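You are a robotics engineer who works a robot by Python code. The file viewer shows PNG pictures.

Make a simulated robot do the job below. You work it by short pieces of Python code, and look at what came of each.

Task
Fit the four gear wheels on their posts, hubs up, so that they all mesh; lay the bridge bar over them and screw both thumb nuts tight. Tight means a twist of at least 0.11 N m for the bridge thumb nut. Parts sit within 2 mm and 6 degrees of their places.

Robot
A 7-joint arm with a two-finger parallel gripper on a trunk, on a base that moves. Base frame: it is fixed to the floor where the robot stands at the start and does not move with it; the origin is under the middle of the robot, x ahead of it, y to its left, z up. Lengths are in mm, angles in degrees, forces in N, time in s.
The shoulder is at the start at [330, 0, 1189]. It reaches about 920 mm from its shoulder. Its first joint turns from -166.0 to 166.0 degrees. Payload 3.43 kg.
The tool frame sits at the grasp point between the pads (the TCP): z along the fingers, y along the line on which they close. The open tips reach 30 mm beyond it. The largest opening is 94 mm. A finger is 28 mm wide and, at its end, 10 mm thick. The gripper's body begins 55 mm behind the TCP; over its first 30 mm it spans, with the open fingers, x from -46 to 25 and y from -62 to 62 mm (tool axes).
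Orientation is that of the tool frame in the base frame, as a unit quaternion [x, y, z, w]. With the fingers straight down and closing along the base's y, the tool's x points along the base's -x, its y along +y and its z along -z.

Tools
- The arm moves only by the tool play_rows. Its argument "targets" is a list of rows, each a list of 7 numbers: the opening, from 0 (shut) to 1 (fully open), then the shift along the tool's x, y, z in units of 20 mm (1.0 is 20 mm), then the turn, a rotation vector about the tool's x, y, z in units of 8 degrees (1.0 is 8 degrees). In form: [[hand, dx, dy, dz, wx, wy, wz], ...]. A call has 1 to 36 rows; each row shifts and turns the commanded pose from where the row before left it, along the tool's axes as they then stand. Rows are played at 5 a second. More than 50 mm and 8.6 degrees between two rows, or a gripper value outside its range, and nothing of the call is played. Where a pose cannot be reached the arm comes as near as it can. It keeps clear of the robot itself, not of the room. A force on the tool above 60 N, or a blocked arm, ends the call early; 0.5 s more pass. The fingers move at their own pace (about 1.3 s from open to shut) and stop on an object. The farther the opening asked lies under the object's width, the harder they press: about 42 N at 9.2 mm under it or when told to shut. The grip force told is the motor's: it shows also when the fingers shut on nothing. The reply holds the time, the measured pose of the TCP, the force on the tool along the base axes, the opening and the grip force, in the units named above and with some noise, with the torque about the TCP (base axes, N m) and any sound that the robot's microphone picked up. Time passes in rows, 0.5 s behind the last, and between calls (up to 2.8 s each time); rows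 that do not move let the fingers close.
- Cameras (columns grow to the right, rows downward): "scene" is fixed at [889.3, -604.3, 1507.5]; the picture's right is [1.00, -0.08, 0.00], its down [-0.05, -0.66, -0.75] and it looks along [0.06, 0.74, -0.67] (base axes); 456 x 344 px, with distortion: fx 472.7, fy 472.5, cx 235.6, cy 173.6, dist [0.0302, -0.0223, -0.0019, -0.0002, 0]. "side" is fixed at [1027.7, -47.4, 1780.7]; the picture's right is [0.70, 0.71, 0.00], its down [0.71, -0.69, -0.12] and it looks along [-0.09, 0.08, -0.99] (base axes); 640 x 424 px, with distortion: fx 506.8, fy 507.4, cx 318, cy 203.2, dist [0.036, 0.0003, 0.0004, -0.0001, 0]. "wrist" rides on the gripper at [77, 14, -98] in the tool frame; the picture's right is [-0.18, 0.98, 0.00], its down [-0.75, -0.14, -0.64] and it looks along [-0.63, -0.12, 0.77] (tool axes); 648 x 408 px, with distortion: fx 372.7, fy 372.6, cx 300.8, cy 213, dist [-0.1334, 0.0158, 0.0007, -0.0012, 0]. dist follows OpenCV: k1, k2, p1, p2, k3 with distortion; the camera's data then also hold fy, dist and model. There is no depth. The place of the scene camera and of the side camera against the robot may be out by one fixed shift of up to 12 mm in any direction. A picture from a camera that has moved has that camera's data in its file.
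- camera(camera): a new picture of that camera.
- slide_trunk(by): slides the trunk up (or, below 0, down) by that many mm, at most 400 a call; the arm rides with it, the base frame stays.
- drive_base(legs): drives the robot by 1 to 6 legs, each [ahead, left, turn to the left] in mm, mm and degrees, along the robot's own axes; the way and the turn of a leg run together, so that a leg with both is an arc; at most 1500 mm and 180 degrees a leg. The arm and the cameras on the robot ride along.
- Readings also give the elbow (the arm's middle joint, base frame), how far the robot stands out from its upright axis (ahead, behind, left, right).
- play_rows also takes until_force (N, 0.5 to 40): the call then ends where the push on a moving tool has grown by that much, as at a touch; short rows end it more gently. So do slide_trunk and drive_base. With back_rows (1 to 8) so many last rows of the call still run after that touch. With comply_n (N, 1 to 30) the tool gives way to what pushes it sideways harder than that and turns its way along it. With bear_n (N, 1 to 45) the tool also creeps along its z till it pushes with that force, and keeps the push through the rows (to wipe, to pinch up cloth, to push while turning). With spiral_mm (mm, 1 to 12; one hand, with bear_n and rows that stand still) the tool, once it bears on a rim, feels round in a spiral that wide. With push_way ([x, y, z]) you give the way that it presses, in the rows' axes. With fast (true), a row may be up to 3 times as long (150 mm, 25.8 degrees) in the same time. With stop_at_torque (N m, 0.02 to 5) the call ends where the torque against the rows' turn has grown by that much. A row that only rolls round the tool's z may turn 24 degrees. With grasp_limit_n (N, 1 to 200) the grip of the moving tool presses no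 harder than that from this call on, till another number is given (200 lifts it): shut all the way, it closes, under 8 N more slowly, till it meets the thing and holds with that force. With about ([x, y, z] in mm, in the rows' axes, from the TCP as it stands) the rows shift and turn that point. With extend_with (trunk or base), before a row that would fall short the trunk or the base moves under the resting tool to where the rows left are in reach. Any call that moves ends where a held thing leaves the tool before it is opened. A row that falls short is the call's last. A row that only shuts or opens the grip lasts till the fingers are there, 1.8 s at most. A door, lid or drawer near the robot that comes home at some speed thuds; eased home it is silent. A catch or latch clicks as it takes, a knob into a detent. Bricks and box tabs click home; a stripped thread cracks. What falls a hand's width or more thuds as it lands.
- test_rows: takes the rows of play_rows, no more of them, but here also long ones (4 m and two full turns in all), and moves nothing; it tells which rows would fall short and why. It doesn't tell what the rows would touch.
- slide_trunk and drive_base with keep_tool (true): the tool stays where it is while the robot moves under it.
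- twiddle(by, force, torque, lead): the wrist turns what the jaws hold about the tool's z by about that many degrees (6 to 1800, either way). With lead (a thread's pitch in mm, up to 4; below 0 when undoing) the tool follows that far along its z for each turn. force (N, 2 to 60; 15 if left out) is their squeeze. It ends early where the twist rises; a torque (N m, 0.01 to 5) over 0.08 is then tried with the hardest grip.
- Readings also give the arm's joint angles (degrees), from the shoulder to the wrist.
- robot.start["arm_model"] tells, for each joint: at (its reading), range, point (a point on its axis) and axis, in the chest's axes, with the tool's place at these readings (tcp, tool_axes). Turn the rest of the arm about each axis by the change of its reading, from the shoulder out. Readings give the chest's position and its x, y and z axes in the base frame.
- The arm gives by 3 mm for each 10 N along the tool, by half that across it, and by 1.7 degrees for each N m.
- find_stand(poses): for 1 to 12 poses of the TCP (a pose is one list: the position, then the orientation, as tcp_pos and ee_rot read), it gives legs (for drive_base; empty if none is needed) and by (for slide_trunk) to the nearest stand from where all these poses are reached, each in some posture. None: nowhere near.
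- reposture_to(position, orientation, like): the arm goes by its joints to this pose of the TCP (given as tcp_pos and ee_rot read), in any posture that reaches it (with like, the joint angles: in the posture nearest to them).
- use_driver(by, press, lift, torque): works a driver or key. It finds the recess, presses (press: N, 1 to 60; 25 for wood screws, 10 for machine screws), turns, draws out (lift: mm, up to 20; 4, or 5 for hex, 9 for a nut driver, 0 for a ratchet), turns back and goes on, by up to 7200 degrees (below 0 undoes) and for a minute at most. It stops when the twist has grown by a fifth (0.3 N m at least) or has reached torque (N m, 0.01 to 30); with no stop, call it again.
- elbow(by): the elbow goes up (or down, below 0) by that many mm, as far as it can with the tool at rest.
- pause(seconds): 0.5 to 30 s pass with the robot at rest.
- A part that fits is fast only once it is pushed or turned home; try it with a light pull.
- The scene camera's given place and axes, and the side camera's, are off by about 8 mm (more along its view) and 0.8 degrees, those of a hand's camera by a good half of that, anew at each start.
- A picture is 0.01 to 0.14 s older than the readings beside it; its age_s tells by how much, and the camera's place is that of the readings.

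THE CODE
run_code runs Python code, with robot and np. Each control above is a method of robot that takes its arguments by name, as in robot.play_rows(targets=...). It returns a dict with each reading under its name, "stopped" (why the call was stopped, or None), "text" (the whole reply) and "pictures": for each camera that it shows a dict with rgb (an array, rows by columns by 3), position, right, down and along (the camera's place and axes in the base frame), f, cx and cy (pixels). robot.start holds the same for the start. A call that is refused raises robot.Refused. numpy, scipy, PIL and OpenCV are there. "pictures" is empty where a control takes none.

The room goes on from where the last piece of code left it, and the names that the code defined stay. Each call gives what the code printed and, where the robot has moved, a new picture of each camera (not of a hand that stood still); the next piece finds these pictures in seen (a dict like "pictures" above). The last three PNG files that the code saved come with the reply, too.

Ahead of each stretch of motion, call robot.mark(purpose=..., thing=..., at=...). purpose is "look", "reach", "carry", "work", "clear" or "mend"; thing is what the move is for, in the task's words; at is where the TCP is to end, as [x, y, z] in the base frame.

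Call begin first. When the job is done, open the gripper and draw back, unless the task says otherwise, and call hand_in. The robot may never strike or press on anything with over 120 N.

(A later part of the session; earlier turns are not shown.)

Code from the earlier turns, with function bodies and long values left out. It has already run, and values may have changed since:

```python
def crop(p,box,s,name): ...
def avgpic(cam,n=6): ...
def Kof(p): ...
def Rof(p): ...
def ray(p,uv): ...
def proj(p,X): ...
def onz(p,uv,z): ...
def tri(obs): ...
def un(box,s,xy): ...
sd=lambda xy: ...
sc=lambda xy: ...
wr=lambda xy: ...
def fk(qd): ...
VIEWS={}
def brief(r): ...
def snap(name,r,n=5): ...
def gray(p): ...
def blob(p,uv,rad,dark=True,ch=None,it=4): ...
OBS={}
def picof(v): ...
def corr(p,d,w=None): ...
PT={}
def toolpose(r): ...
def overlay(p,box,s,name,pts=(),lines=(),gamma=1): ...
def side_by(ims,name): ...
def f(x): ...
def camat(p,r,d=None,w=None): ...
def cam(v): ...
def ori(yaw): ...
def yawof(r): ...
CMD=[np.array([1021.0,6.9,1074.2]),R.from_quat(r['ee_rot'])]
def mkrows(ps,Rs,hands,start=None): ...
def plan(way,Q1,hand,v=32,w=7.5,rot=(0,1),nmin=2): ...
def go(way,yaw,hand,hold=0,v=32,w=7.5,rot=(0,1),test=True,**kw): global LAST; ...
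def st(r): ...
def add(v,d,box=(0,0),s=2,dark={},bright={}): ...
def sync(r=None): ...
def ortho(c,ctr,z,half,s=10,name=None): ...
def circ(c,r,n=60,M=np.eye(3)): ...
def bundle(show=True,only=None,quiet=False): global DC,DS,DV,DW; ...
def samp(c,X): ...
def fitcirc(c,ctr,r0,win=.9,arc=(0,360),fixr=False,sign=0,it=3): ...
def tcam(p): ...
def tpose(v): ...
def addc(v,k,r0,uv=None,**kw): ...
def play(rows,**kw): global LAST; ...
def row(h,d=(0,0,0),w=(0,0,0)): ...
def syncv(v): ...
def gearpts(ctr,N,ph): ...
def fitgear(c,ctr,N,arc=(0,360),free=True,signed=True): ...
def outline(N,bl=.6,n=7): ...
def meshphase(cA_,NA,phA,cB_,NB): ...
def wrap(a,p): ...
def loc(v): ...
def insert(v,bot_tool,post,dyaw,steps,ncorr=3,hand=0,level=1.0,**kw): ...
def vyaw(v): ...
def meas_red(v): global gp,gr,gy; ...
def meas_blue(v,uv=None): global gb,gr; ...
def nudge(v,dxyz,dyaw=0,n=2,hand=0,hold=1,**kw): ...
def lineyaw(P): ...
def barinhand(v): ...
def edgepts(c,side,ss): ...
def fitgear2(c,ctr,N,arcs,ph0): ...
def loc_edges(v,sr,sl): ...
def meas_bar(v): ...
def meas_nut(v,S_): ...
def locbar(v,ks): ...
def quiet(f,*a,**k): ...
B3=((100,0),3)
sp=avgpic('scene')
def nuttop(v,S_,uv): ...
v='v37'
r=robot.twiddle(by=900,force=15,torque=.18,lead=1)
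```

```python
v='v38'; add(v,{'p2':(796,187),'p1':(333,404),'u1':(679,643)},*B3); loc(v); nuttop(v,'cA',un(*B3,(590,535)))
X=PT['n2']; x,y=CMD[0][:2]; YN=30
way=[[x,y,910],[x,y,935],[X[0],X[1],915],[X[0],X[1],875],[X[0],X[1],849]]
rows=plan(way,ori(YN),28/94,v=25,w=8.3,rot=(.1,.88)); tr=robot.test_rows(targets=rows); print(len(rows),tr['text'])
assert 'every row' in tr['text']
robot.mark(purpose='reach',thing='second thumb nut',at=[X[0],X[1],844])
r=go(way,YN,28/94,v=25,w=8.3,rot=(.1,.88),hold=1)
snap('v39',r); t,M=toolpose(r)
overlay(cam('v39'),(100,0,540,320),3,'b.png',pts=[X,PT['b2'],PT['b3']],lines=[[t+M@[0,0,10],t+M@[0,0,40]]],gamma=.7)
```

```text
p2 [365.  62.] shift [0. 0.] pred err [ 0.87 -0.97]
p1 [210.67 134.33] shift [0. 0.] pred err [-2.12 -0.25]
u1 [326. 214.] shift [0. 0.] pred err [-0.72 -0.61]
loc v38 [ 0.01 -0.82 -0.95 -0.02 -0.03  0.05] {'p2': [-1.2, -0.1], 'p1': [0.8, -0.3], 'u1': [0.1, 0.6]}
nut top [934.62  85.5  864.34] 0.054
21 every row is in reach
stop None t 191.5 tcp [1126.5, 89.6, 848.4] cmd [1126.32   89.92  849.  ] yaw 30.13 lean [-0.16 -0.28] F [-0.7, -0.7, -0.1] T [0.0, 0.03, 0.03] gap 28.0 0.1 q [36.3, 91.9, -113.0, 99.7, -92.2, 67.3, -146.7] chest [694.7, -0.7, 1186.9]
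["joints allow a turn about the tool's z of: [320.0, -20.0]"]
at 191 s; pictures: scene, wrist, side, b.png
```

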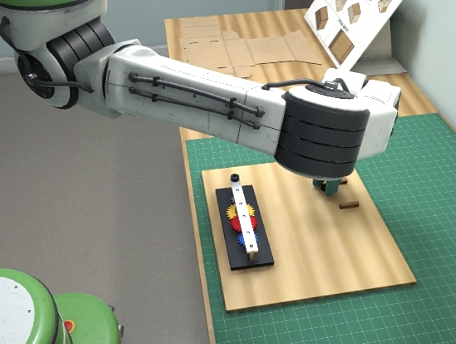

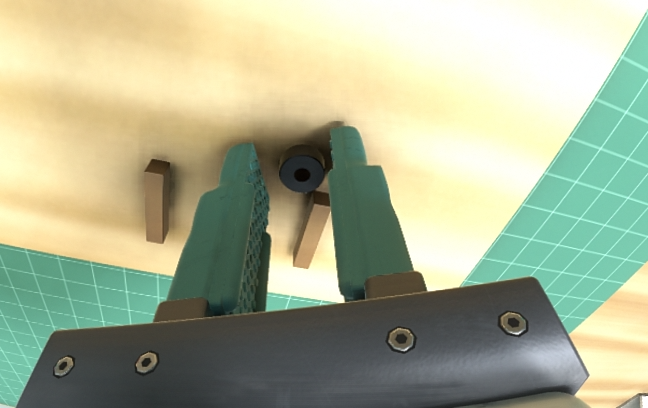

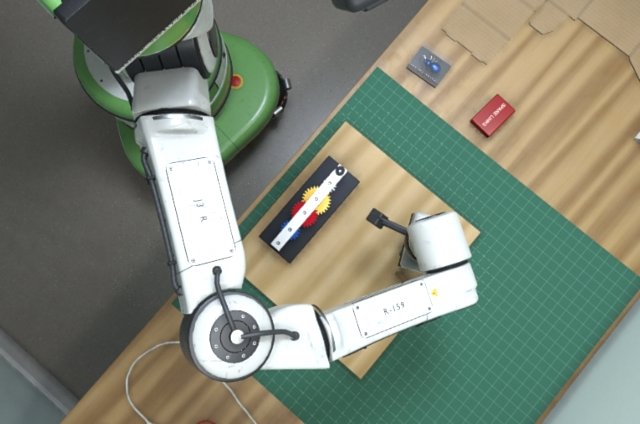

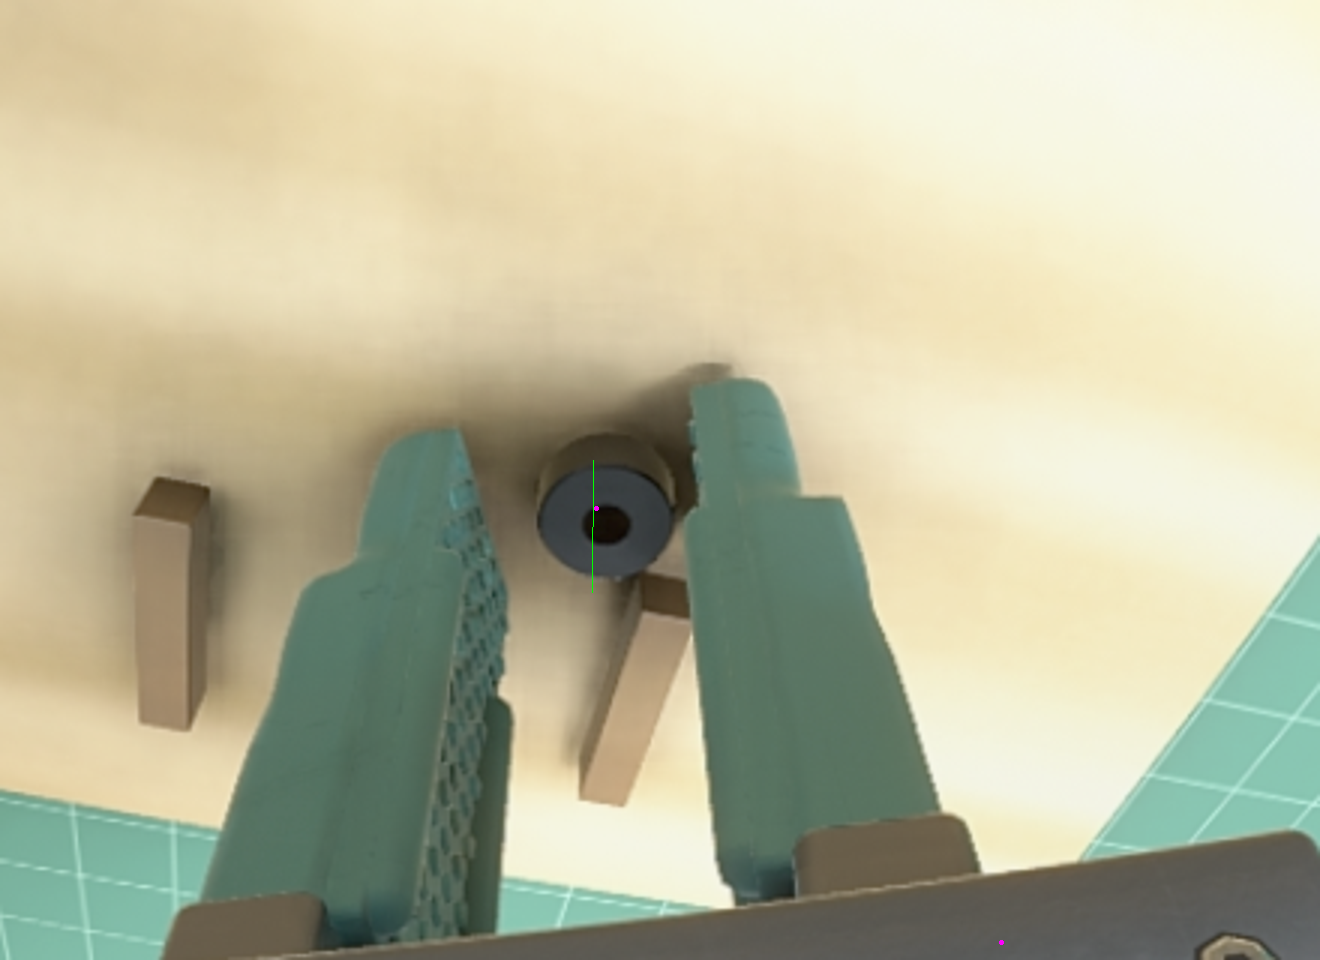

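```python
def nut_tool(v,z,uv):
    tc=tcam(VIEWS[v]['p']); h=fitcirc(tc,onz(tc,uv,z),3.2,sign=1); o=fitcirc(tc,h[0],8.8,sign=1,arc=(80,280),win=.7); print(v,h,o); return h[0]
nut_tool('v32',26.5,(297.7,171.6)); nut_tool('v33',23.43,(296.3,175.5))
d=nut_tool('v39',28.0,un(*B3,(606,524)))
dd=d-[0,-.26,23.4]
r=play([row(28/94,dd/3)]*3+[row(28/94)],until_force=4)
snap('v40',r); d=nut_tool('v40',r['tcp_pos'][2]-820.4,(296.5,176))
overlay(tcam(VIEWS['v40']['p']),(220,100,380,280),5,'a.png',pts=[[0,-.26,23.4],[-14,8.7,26.8]],gamma=.7)
```

```text
v32 (array([-0.32,  0.04, 26.5 ]), np.float64(3.19), np.float64(0.032)) (array([ 0.19,  0.07, 26.5 ]), np.float64(8.96), np.float64(0.039))
v33 (array([ 0.06, -0.41, 23.43]), np.float64(3.2), np.float64(0.034)) (array([ 0.65, -0.38, 23.43]), np.float64(8.96), np.float64(0.054))
v39 (array([-2.88,  1.11, 28.  ]), np.float64(3.16), np.float64(0.03)) (array([-2.18,  1.22, 28.  ]), np.float64(9.0), np.float64(0.043))
stop None t 192.5 tcp [1127.4, 91.9, 844.2] cmd [1128.13   92.55  844.4 ] yaw 30.13 lean [-0.16 -0.28] F [0.4, 0.5, 0.4] T [0.02, 0.01, 0.01] gap 28.0 0.1 q [35.7, 91.3, -113.2, 98.8, -92.4, 67.1, -146.7] chest [694.7, -0.7, 1186.9]
["joints allow a turn about the tool's z of: [320.0, -20.0]"]
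v40 (array([-0.04, -0.16, 23.8 ]), np.float64(3.21), np.float64(0.028)) (array([ 0.54, -0.1 , 23.8 ]), np.float64(9.0), np.float64(0.06))
at 193 s; pictures: scene, wrist, side, a.png
```

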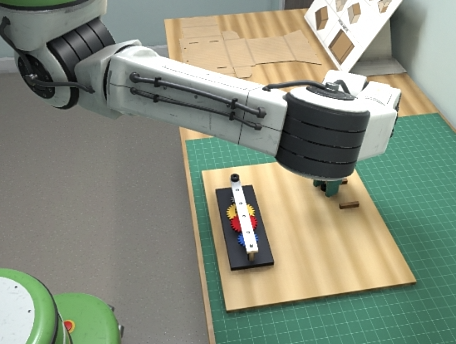

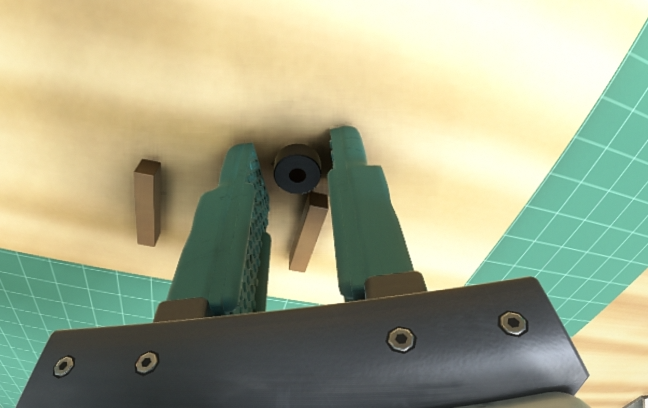

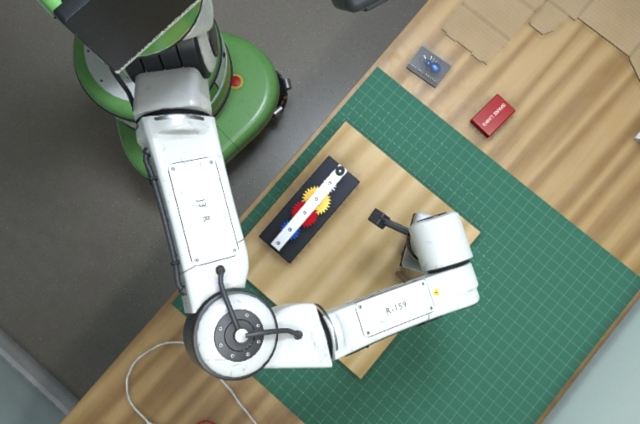

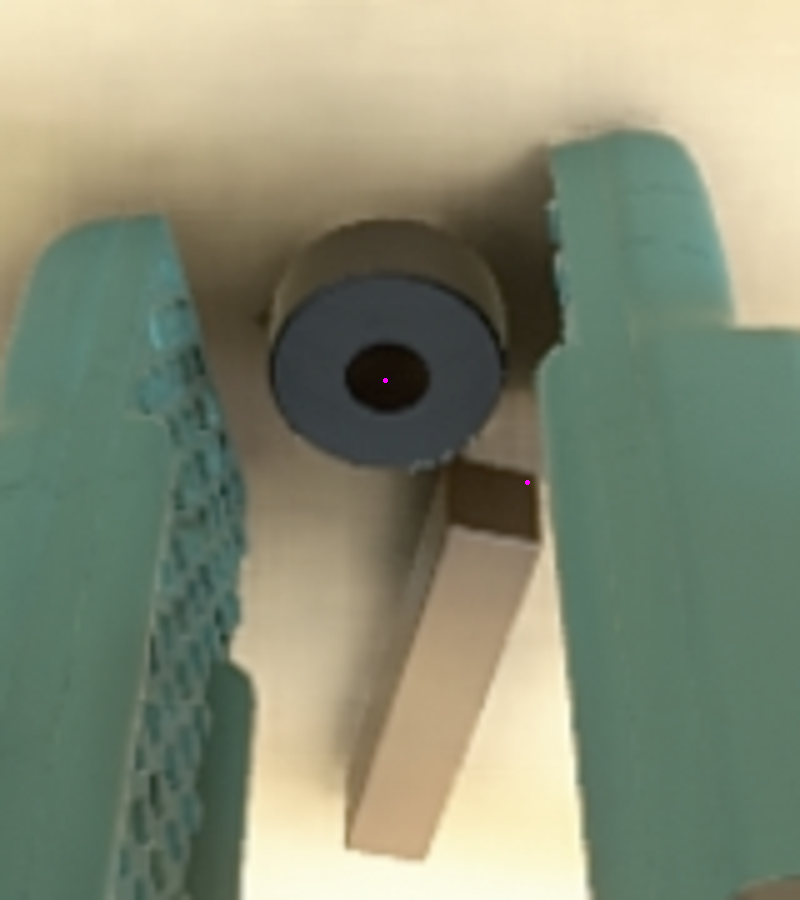

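```python
HN=np.array([.1,-.24,23.55])
r=play([row(0),row(0)],grasp_limit_n=22)
assert 16<r['finger_gap']<19
Bq=PT['cB']; sync(r); x,y=CMD[0][:2]; YN=27
way=[[x,y,895],[1020,-20,922],[Bq[0]+2,Bq[1]+2,920],[Bq[0],Bq[1]+1,904]]
rows=plan(way,ori(YN),0,v=26); tr=robot.test_rows(targets=rows); print(len(rows),tr['text'])
assert 'every row' in tr['text']
robot.mark(purpose='carry',thing='second thumb nut',at=[Bq[0],Bq[1],894])
r=go(way,YN,0,v=26,hold=1)
snap('v41',r); overlay(cam('v41'),(130,0,560,300),3,'a.png',pts=[PT[k] for k in['u1','u2','u3','u4','uB','p3','p4','b3','b4']])
```

```text
stop None t 193.9 tcp [1127.9, 91.9, 844.4] cmd [1128.13   92.55  844.4 ] yaw 30.13 lean [-0.16 -0.28] F [0.1, -0.4, 0.4] T [0.0, 0.01, 0.02] gap 17.0 19.6 q [35.6, 91.3, -113.2, 98.7, -92.3, 67.1, -146.9] chest [694.6, -0.8, 1187.0]
['mean force: [-0.01, 0.01, 0.08]', "joints allow a turn about the tool's z of: [320.0, -20.0]"]
14 every row is in reach
stop None t 197.1 tcp [951.9, -89.3, 901.9] cmd [952.18 -88.21 904.  ] yaw 27.07 lean [0.22 0.05] F [-0.9, 0.0, -0.3] T [0.03, 0.01, 0.03] gap 17.0 19.4 q [76.4, 104.0, -114.4, 134.4, -97.1, 62.7, -150.4] chest [694.5, -0.8, 1187.0]
["joints allow a turn about the tool's z of: [340.0, -20.0]"]
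at 197 s; pictures: scene, wrist, side, a.png
```

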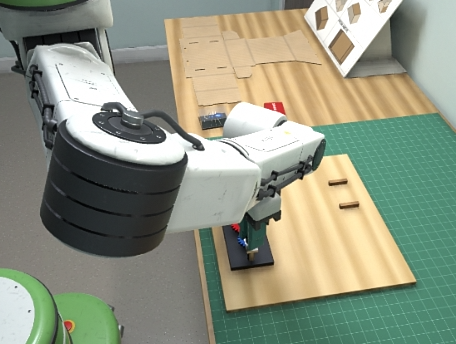

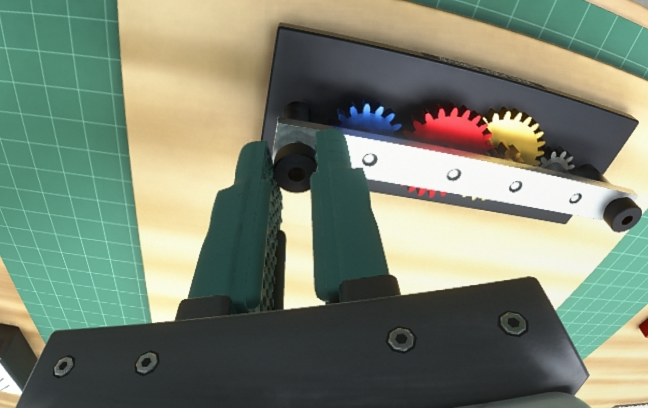

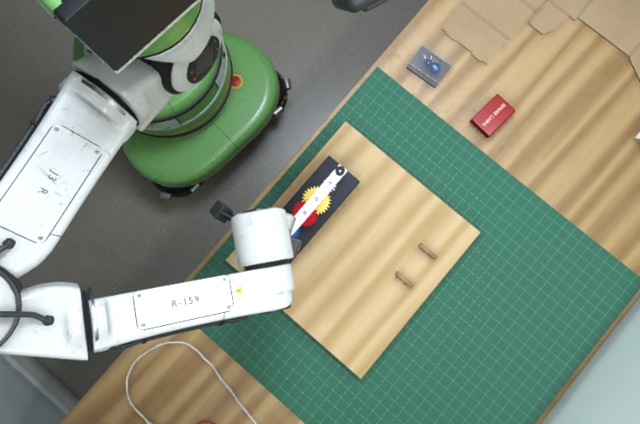

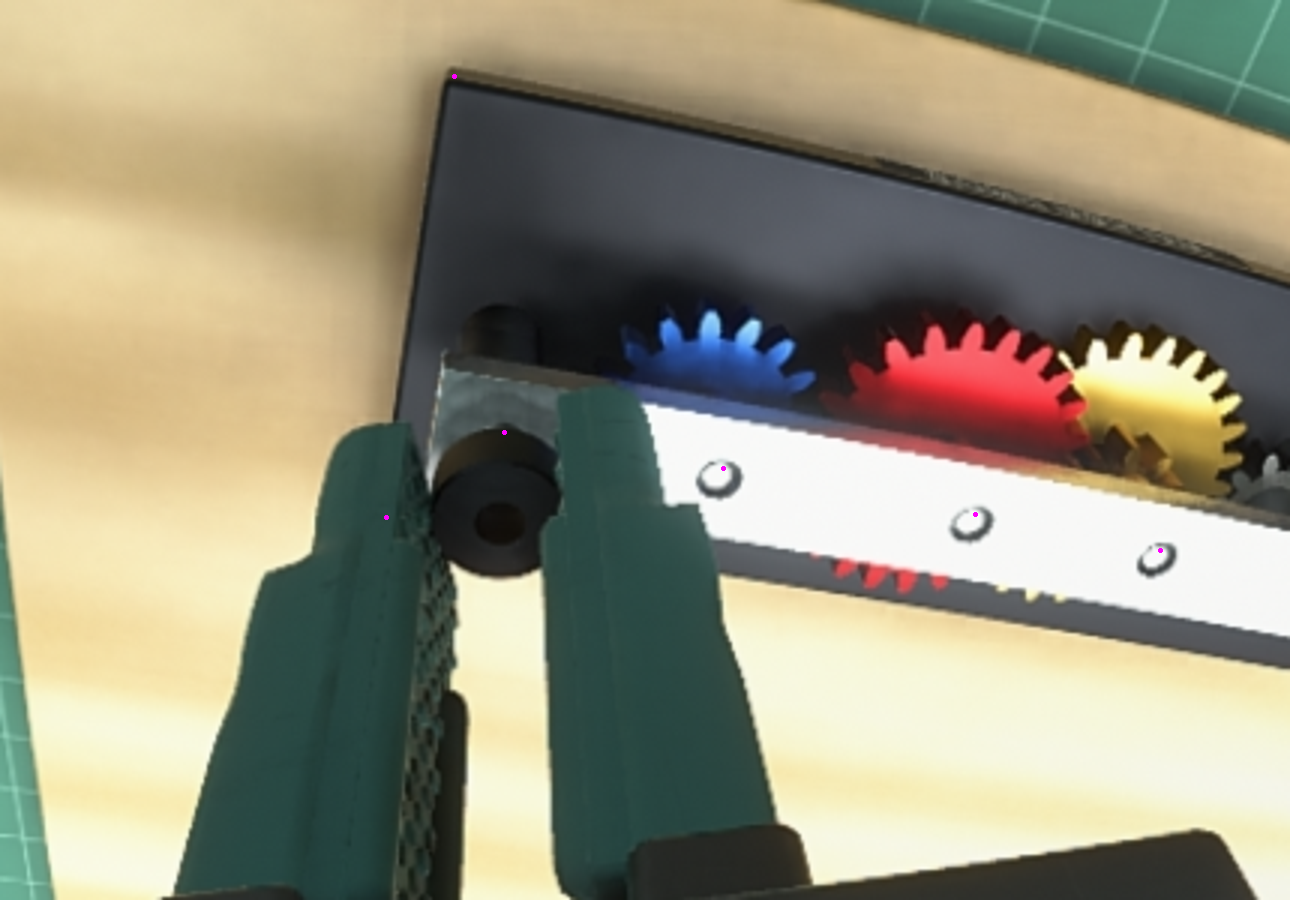

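```python
v='v41'; B4=((130,0),3)
for k,uv in {'u4':un(*B4,(719,479)),'u3':un(*B4,(971,524)),'u2':un(*B4,(1156,559)),'u1':(575.3,198)}.items(): addc(v,k,3.4,uv,sign=1,win=.7)
add(v,{'p4':(446,81)},*B4); add(v,{'p1':(638.5,122),'p2':(566,223.5)},s=1); loc(v); d=meas_nut(v,'cB')
overlay(cam(v),(250,10,648,250),3,'a.png',pts=[PT[k] for k in['u1','u2','u3','u4','uB','p1','p2','p4']],gamma=.8)
```

```text
v41 u4 [1.82 0.11 0.  ] r 3.37 e 0.05
v41 u3 [1.65 0.27 0.  ] r 3.35 e 0.047
v41 u2 [1.7  0.35 0.  ] r 3.34 e 0.046
v41 u1 [1.53 0.44 0.  ] r 3.42 e 0.086
p4 [278.33  26.67] shift [0. 0.] pred err [-2.7   1.45]
p1 [638.5 122. ] shift [0. 0.] pred err [-1.3   1.66]
p2 [566.  223.5] shift [0. 0.] pred err [-0.91  1.25]
loc v41 [-0.91  0.51 -1.64  0.25 -0.03  0.05] {'u4': [-0.4, -0.4], 'u3': [-0.1, -0.1], 'u2': [0.2, -0.3], 'u1': [0.2, -0.1], 'p4': [0.2, 0.8], 'p1': [0.3, 0.1], 'p2': [-0.4, 0.3]}
hole (array([ 0.62, -0.33, 23.55]), np.float64(3.21), np.float64(0.035)) outer (array([ 0.61, -0.38, 23.55]), np.float64(8.43), np.float64(0.034)) 
tool [950.99 -88.79 900.26] lean [0.25 0.3 ] bottom [950.74 -89.18 865.51] err [ 1.44 -0.03]
at 197 s; pictures: a.png
```

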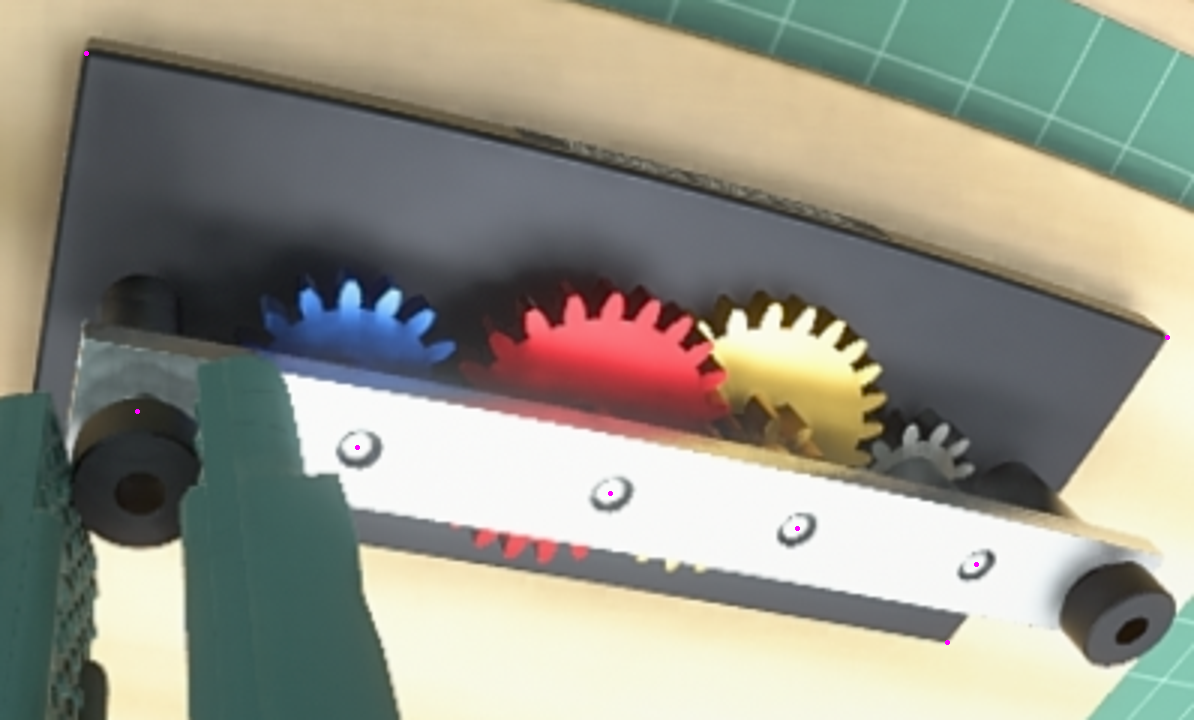

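```python
r=nudge('v41',[1.15,0,-1.8],n=2)
snap('v42',r); v='v42'; DV[v]=DV['v41'].copy(); quiet(locbar,v,['u1','u2','u3','u4']); loc(v); d=meas_nut(v,'cB')
for k in['p1','p2','p4']: OBS.pop(('v41',k))
loc('v41'); meas_nut('v41','cB')
d=d-[.2,0,0]
if np.linalg.norm(d)<.9:
    syncv(v); dl=CMD[1].inv().apply(d*.8)
    r=play([row(0,dl+[0,0,.7])]+[row(0,(0,0,.8))]*9,until_force=3.5)
    snap('v43',r); v='v43'; DV[v]=DV['v42'].copy(); quiet(locbar,v,['u1','u2','u3','u4']); loc(v); d=meas_nut(v,'cB')
    h=np.array([.62,-.33,23.55])
    side_by([overlay(tcam(VIEWS[k]['p']),(267,138,327,200),11,None,lines=[circ(h,8.6),circ(h,3.2),circ(h+[0,0,8],8.6)],gamma=.55) for k in('v42','v43')],'a.png')
```

```text
stop None t 197.9 tcp [952.0, -89.6, 900.1] cmd [952.14 -88.79 898.46] yaw 27.07 lean [0.22 0.05] F [-0.5, -0.3, 0.5] T [-0.01, -0.01, 0.03] gap 17.0 19.3 q [76.2, 103.8, -114.6, 134.1, -97.2, 62.7, -150.4] chest [694.6, -0.8, 1186.9]
["joints allow a turn about the tool's z of: [340.0, -20.0]"]
loc v42 [-0.33  0.04 -0.42  0.    0.   -0.02] {'u1': [0.0, 0.1], 'u2': [-0.0, -0.0], 'u3': [-0.0, 0.0], 'u4': [0.1, -0.1]}
hole (array([ 0.64, -0.39, 23.55]), np.float64(3.21), np.float64(0.056)) outer (array([ 0.62, -0.38, 23.55]), np.float64(8.44), np.float64(0.034)) 
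tool [951.67 -89.56 899.68] lean [0.22 0.06] bottom [951.41 -90.17 864.93] err [0.76 0.96]
loc v41 [-1.45  0.09 -0.56  0.02  0.02 -0.03] {'u4': [0.1, -0.2], 'u3': [-0.1, 0.1], 'u2': [0.1, -0.1], 'u1': [-0.0, 0.1]}
hole (array([ 0.62, -0.33, 23.55]), np.float64(3.21), np.float64(0.035)) outer (array([ 0.61, -0.38, 23.55]), np.float64(8.43), np.float64(0.034)) 
tool [950.45 -89.21 901.34] lean [0.21 0.07] bottom [950.16 -89.74 866.59] err [2.01 0.53]
at 198 s; pictures: scene, wrist, side
```

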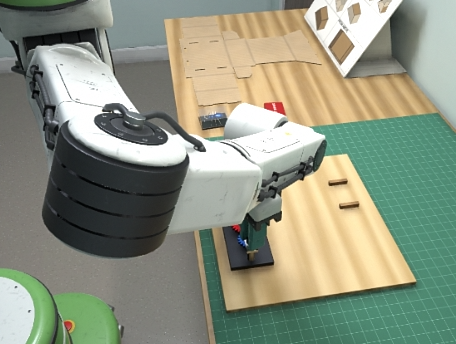

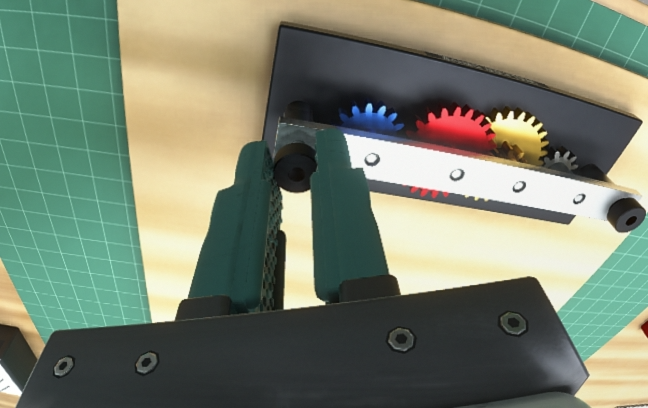

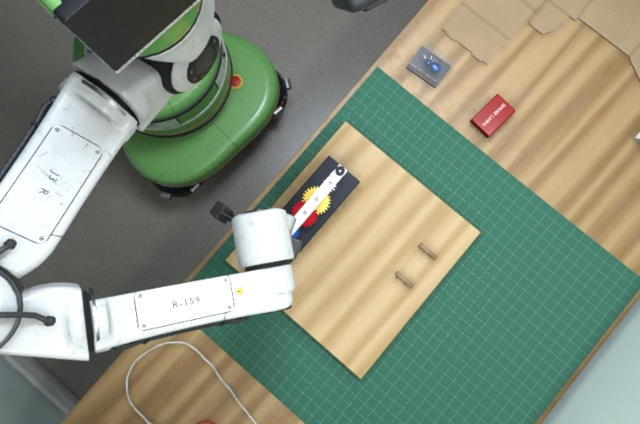

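```python
syncv('v42'); dl=CMD[1].inv().apply([.3,.65,0])
r=play([row(0,dl+[0,0,.7])]+[row(0,(0,0,.8))]*10,until_force=3.5)
snap('v43',r); v='v43'; DV[v]=DV['v42'].copy(); quiet(locbar,v,['u1','u2','u3','u4']); loc(v); d=meas_nut(v,'cB')
h=np.array([.62,-.33,23.55])
side_by([overlay(tcam(VIEWS[k]['p']),(267,138,327,200),11,None,lines=[circ(h,8.6),circ(h,3.2),circ(h+[0,0,8],8.6)],gamma=.55) for k in('v42','v43')],'a.png')
```

```text
planned [952.01 -88.9  890.98]
stop stopped in row 9: the force on the tool changed by as much as was asked; the commanded pose now lies on the row's line, as far along as the tool got t 200.3 tcp [953.3, -88.3, 892.9] cmd [953.3 -88.3 892.9] yaw 27.07 lean [0.33 0.08] F [1.9, 0.3, -1.7] T [0.04, -0.05, 0.02] gap 17.0 19.4 q [75.8, 103.0, -115.4, 133.8, -98.3, 62.5, -150.0] chest [694.7, -0.8, 1186.9]
["joints allow a turn about the tool's z of: [340.0, -20.0]", "stopped in row 9: the force on the tool changed by as much as was asked; the commanded pose now lies on the row's line, as far along as the tool got"]
loc v43 [-1.09 -0.58  0.15  0.01  0.01  0.08] {'u1': [0.1, 0.0], 'u2': [0.1, -0.1], 'u3': [-0.3, -0.0], 'u4': [0.0, 0.1]}
hole (array([ 0.63, -0.3 , 23.55]), np.float64(3.19), np.float64(0.036)) outer (array([ 1.  , -0.33, 23.55]), np.float64(8.72), np.float64(0.043)) 
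tool [952.21 -88.88 893.05] lean [0.32 0.1 ] bottom [951.99 -89.38 858.3 ] err [0.19 0.18]
at 200 s; pictures: scene, wrist, side, a.png
```

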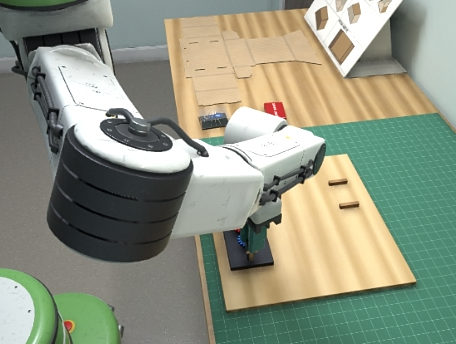

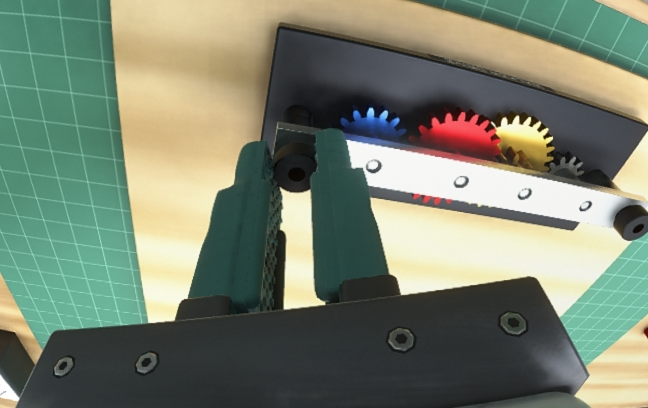

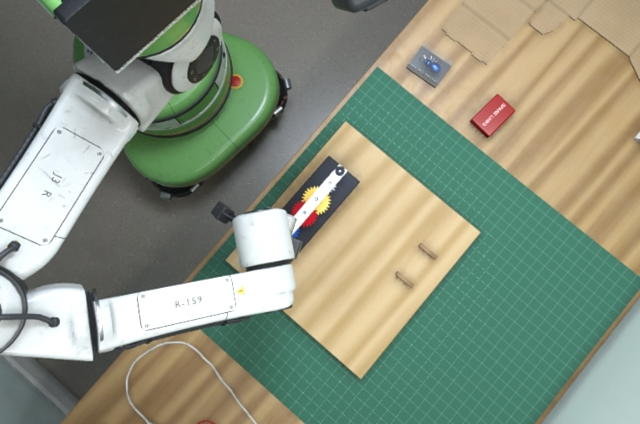

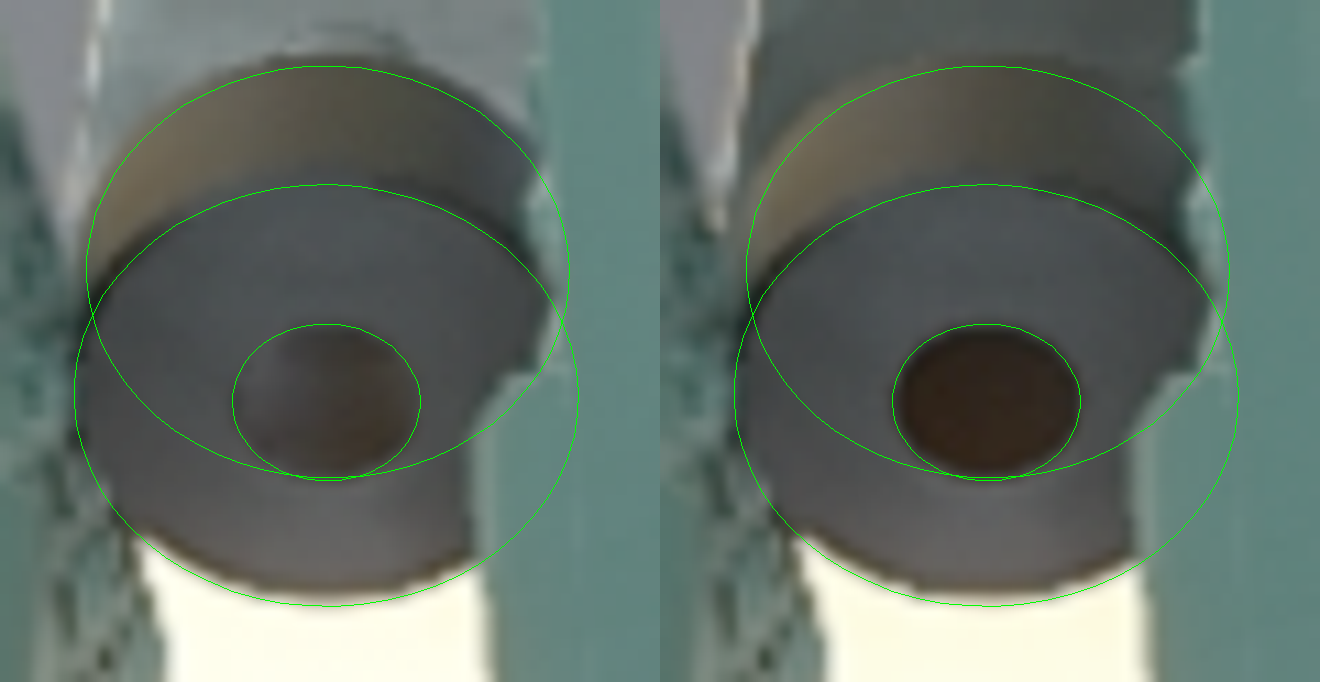

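```python
syncv('v43')
robot.mark(purpose='work',thing='second thumb nut',at=[Bq[0],Bq[1],888])
rows=[row(0,(.3,0,0),(0,0,6))]+[row(0,(0,0,0),(0,0,a)) for a in[12,18]+[22]*11+[12]]
print(robot.test_rows(targets=rows)['text'])
r=play(rows,bear_n=4,stop_at_torque=.1); print(r['elbow'])
snap('v44',r); overlay(cam('v44'),(100,0,560,320),3,'a.png',pts=[PT[k] for k in['u4','u3','uB','p3','p4']],gamma=.7)
```

```text
every row is in reach
planned [951.94 -89.02 893.05]
stop None t 204.2 tcp [951.6, -88.5, 892.9] cmd [951.6 -88.5 892.9] yaw 96.81 lean [0.4 0.1] F [-2.7, 0.6, 4.3] T [0.05, 0.04, 0.02] gap 17.0 19.2 q [85.7, 76.9, -100.0, 134.4, -106.4, 92.0, 132.6] chest [694.5, -0.8, 1187.0]
["joints allow a turn about the tool's z of: [50.0, -310.0]"]
[759.1, -357.6, 1098.3]
at 204 s; pictures: scene, wrist, side, a.png
```

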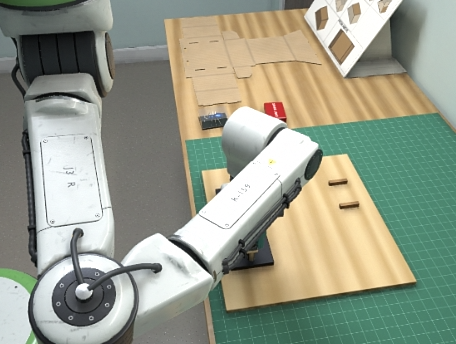

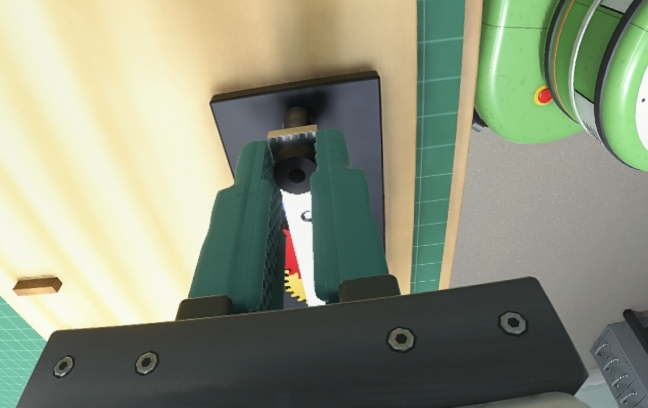

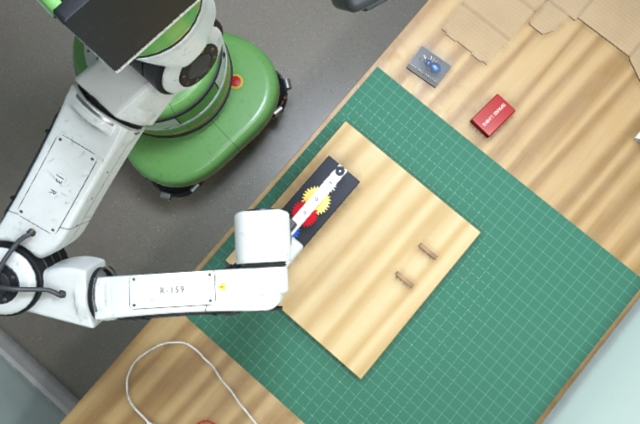

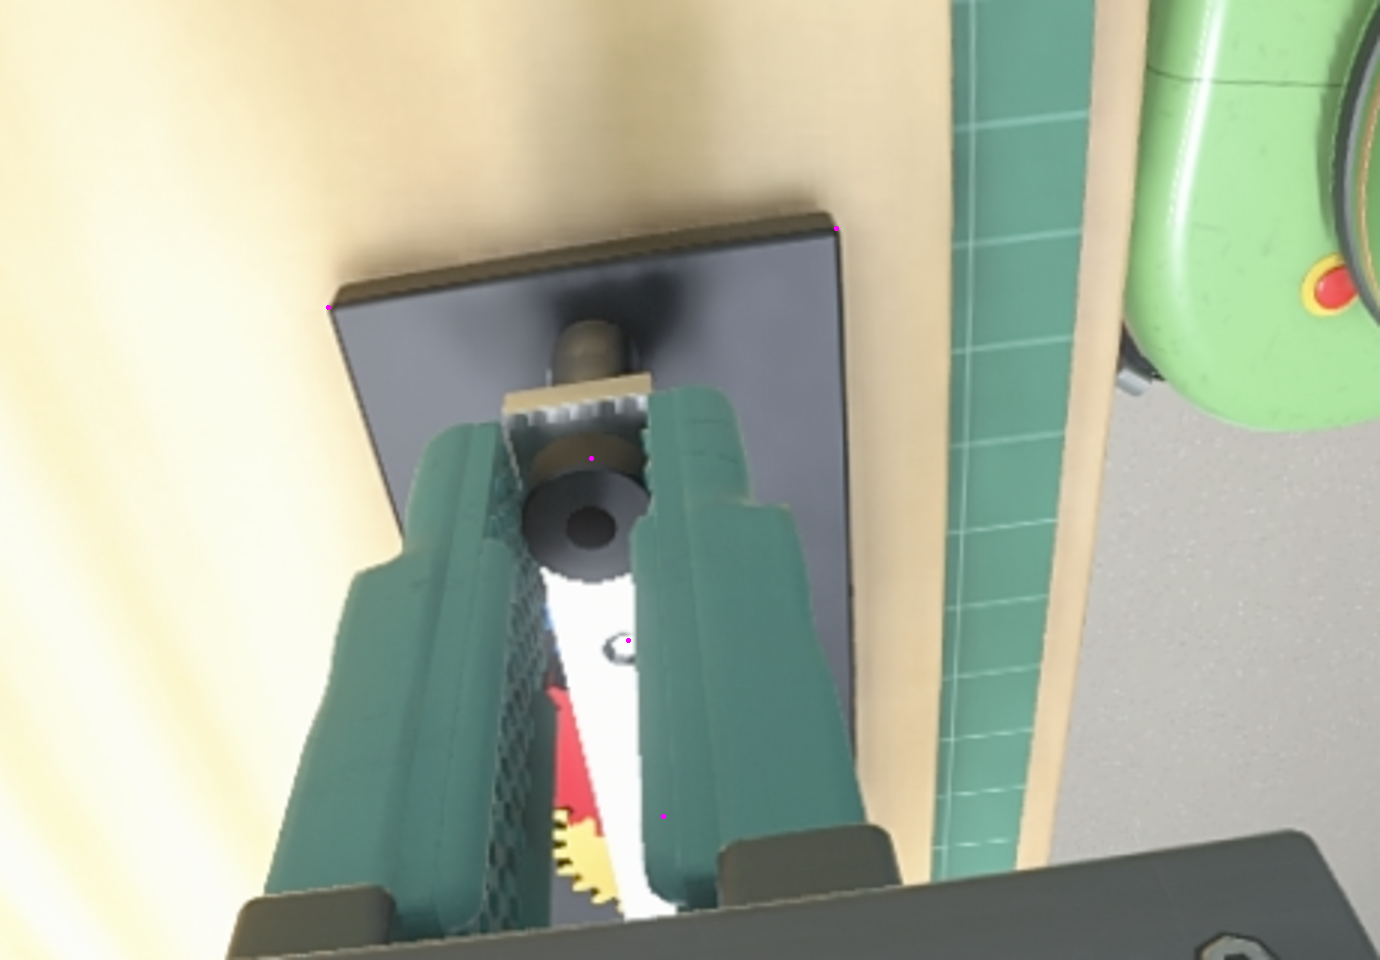

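```python
r=robot.twiddle(by=1800,force=15,torque=.18,lead=1); LAST=r; sync(r); print(r['stopped'],r['text'])
snap('v45',r); overlay(cam('v45'),(100,0,560,320),3,'a.png',pts=[PT[k] for k in['u4','u3','uB','p3','p4']],gamma=.7)
```

```text
None time_s: 264.8
tcp_pos: [952.1, -89.8, 888.7]
ee_rot: [-0.545, 0.838, -0.005, 0.002]
force: [0.2, 0.5, 0.7]
mean force: [-0.37, 0.31, -1.38]
wrist_torque: [-0.01, -0.02, 0.03]
finger_gap: 28.3
gripper_force: 0.0
joint angles: [83.0, 86.3, -105.6, 134.2, -104.2, 81.5, 166.8]
elbow: [776.1, -361.6, 1153.0]
trunk travel left (down, up): [-381.0, 229.0]
robot x, y, heading: [363.1, -1.0, -0.3]
stands out: [686.0, 450.0, 290.0, 434.0]
chest position: [694.6, -0.8, 1187.0]
chest axes: [[1.0, -0.0015, -0.0002], [0.0015, 1.0, 0.0001], [0.0002, -0.0001, 1.0]]
fingers rolled: 1470.0
strokes: 9
at 265 s; pictures: scene, wrist, side, a.png
```

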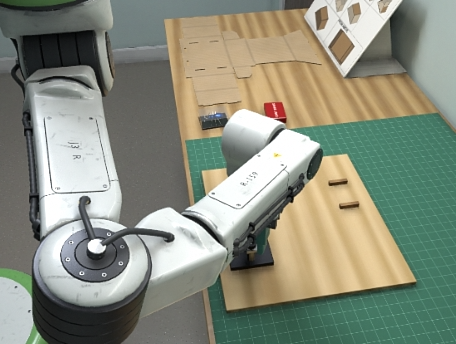

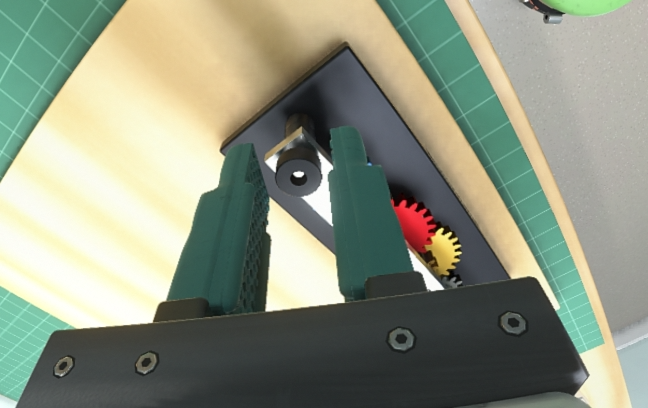

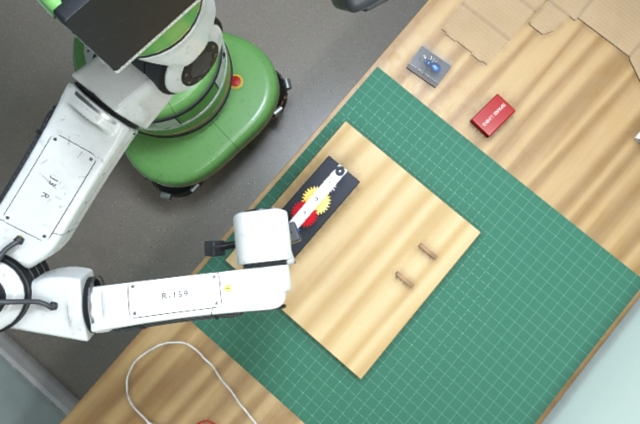

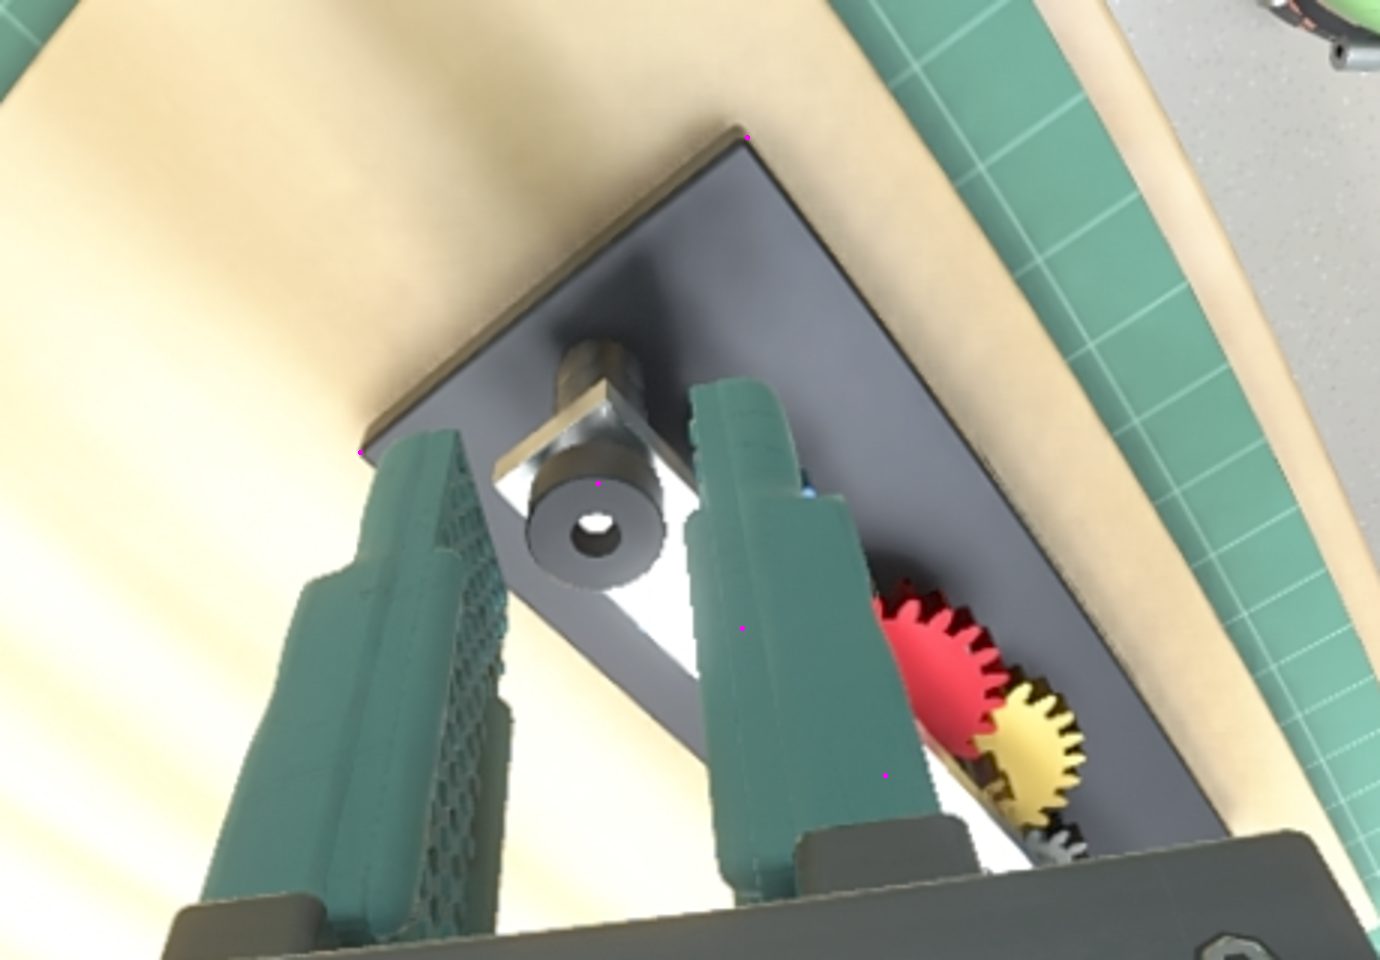

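```python
r=robot.twiddle(by=900,force=15,torque=.18,lead=1); LAST=r; sync(r); print(r['stopped'],r['text'])
snap('v46',r); overlay(cam('v46'),(100,0,560,320),3,'a.png',pts=[PT[k] for k in['u4','u3','uB','p3','p4']],gamma=.7)
side_by([overlay(tcam(VIEWS[k]['p']),(262,132,332,205),9,None,gamma=.6) for k in('v38','v46')],'b.png')
```

```text
the twist at the wrist rose to the torque asked for time_s: 286.9
tcp_pos: [952.1, -88.1, 888.3]
ee_rot: [1.0, -0.019, 0.005, 0.002]
force: [-0.3, 0.4, 0.3]
mean force: [-0.3, 0.09, 0.75]
wrist_torque: [0.01, -0.01, -0.01]
finger_gap: 27.4
gripper_force: 0.0
joint angles: [77.8, 98.3, -113.1, 133.9, -100.8, 67.7, 58.8]
elbow: [804.4, -351.3, 1225.0]
trunk travel left (down, up): [-381.0, 229.0]
robot x, y, heading: [363.1, -1.0, -0.3]
stands out: [692.0, 450.0, 290.0, 432.0]
chest position: [694.6, -0.8, 1186.9]
chest axes: [[1.0, -0.0015, -0.0002], [0.0015, 1.0, 0.0001], [0.0002, -0.0001, 1.0]]
fingers rolled: 129.0
strokes: 4
stopped: the twist at the wrist rose to the torque asked for
at 287 s; pictures: scene, wrist, side, a.png, b.png
```

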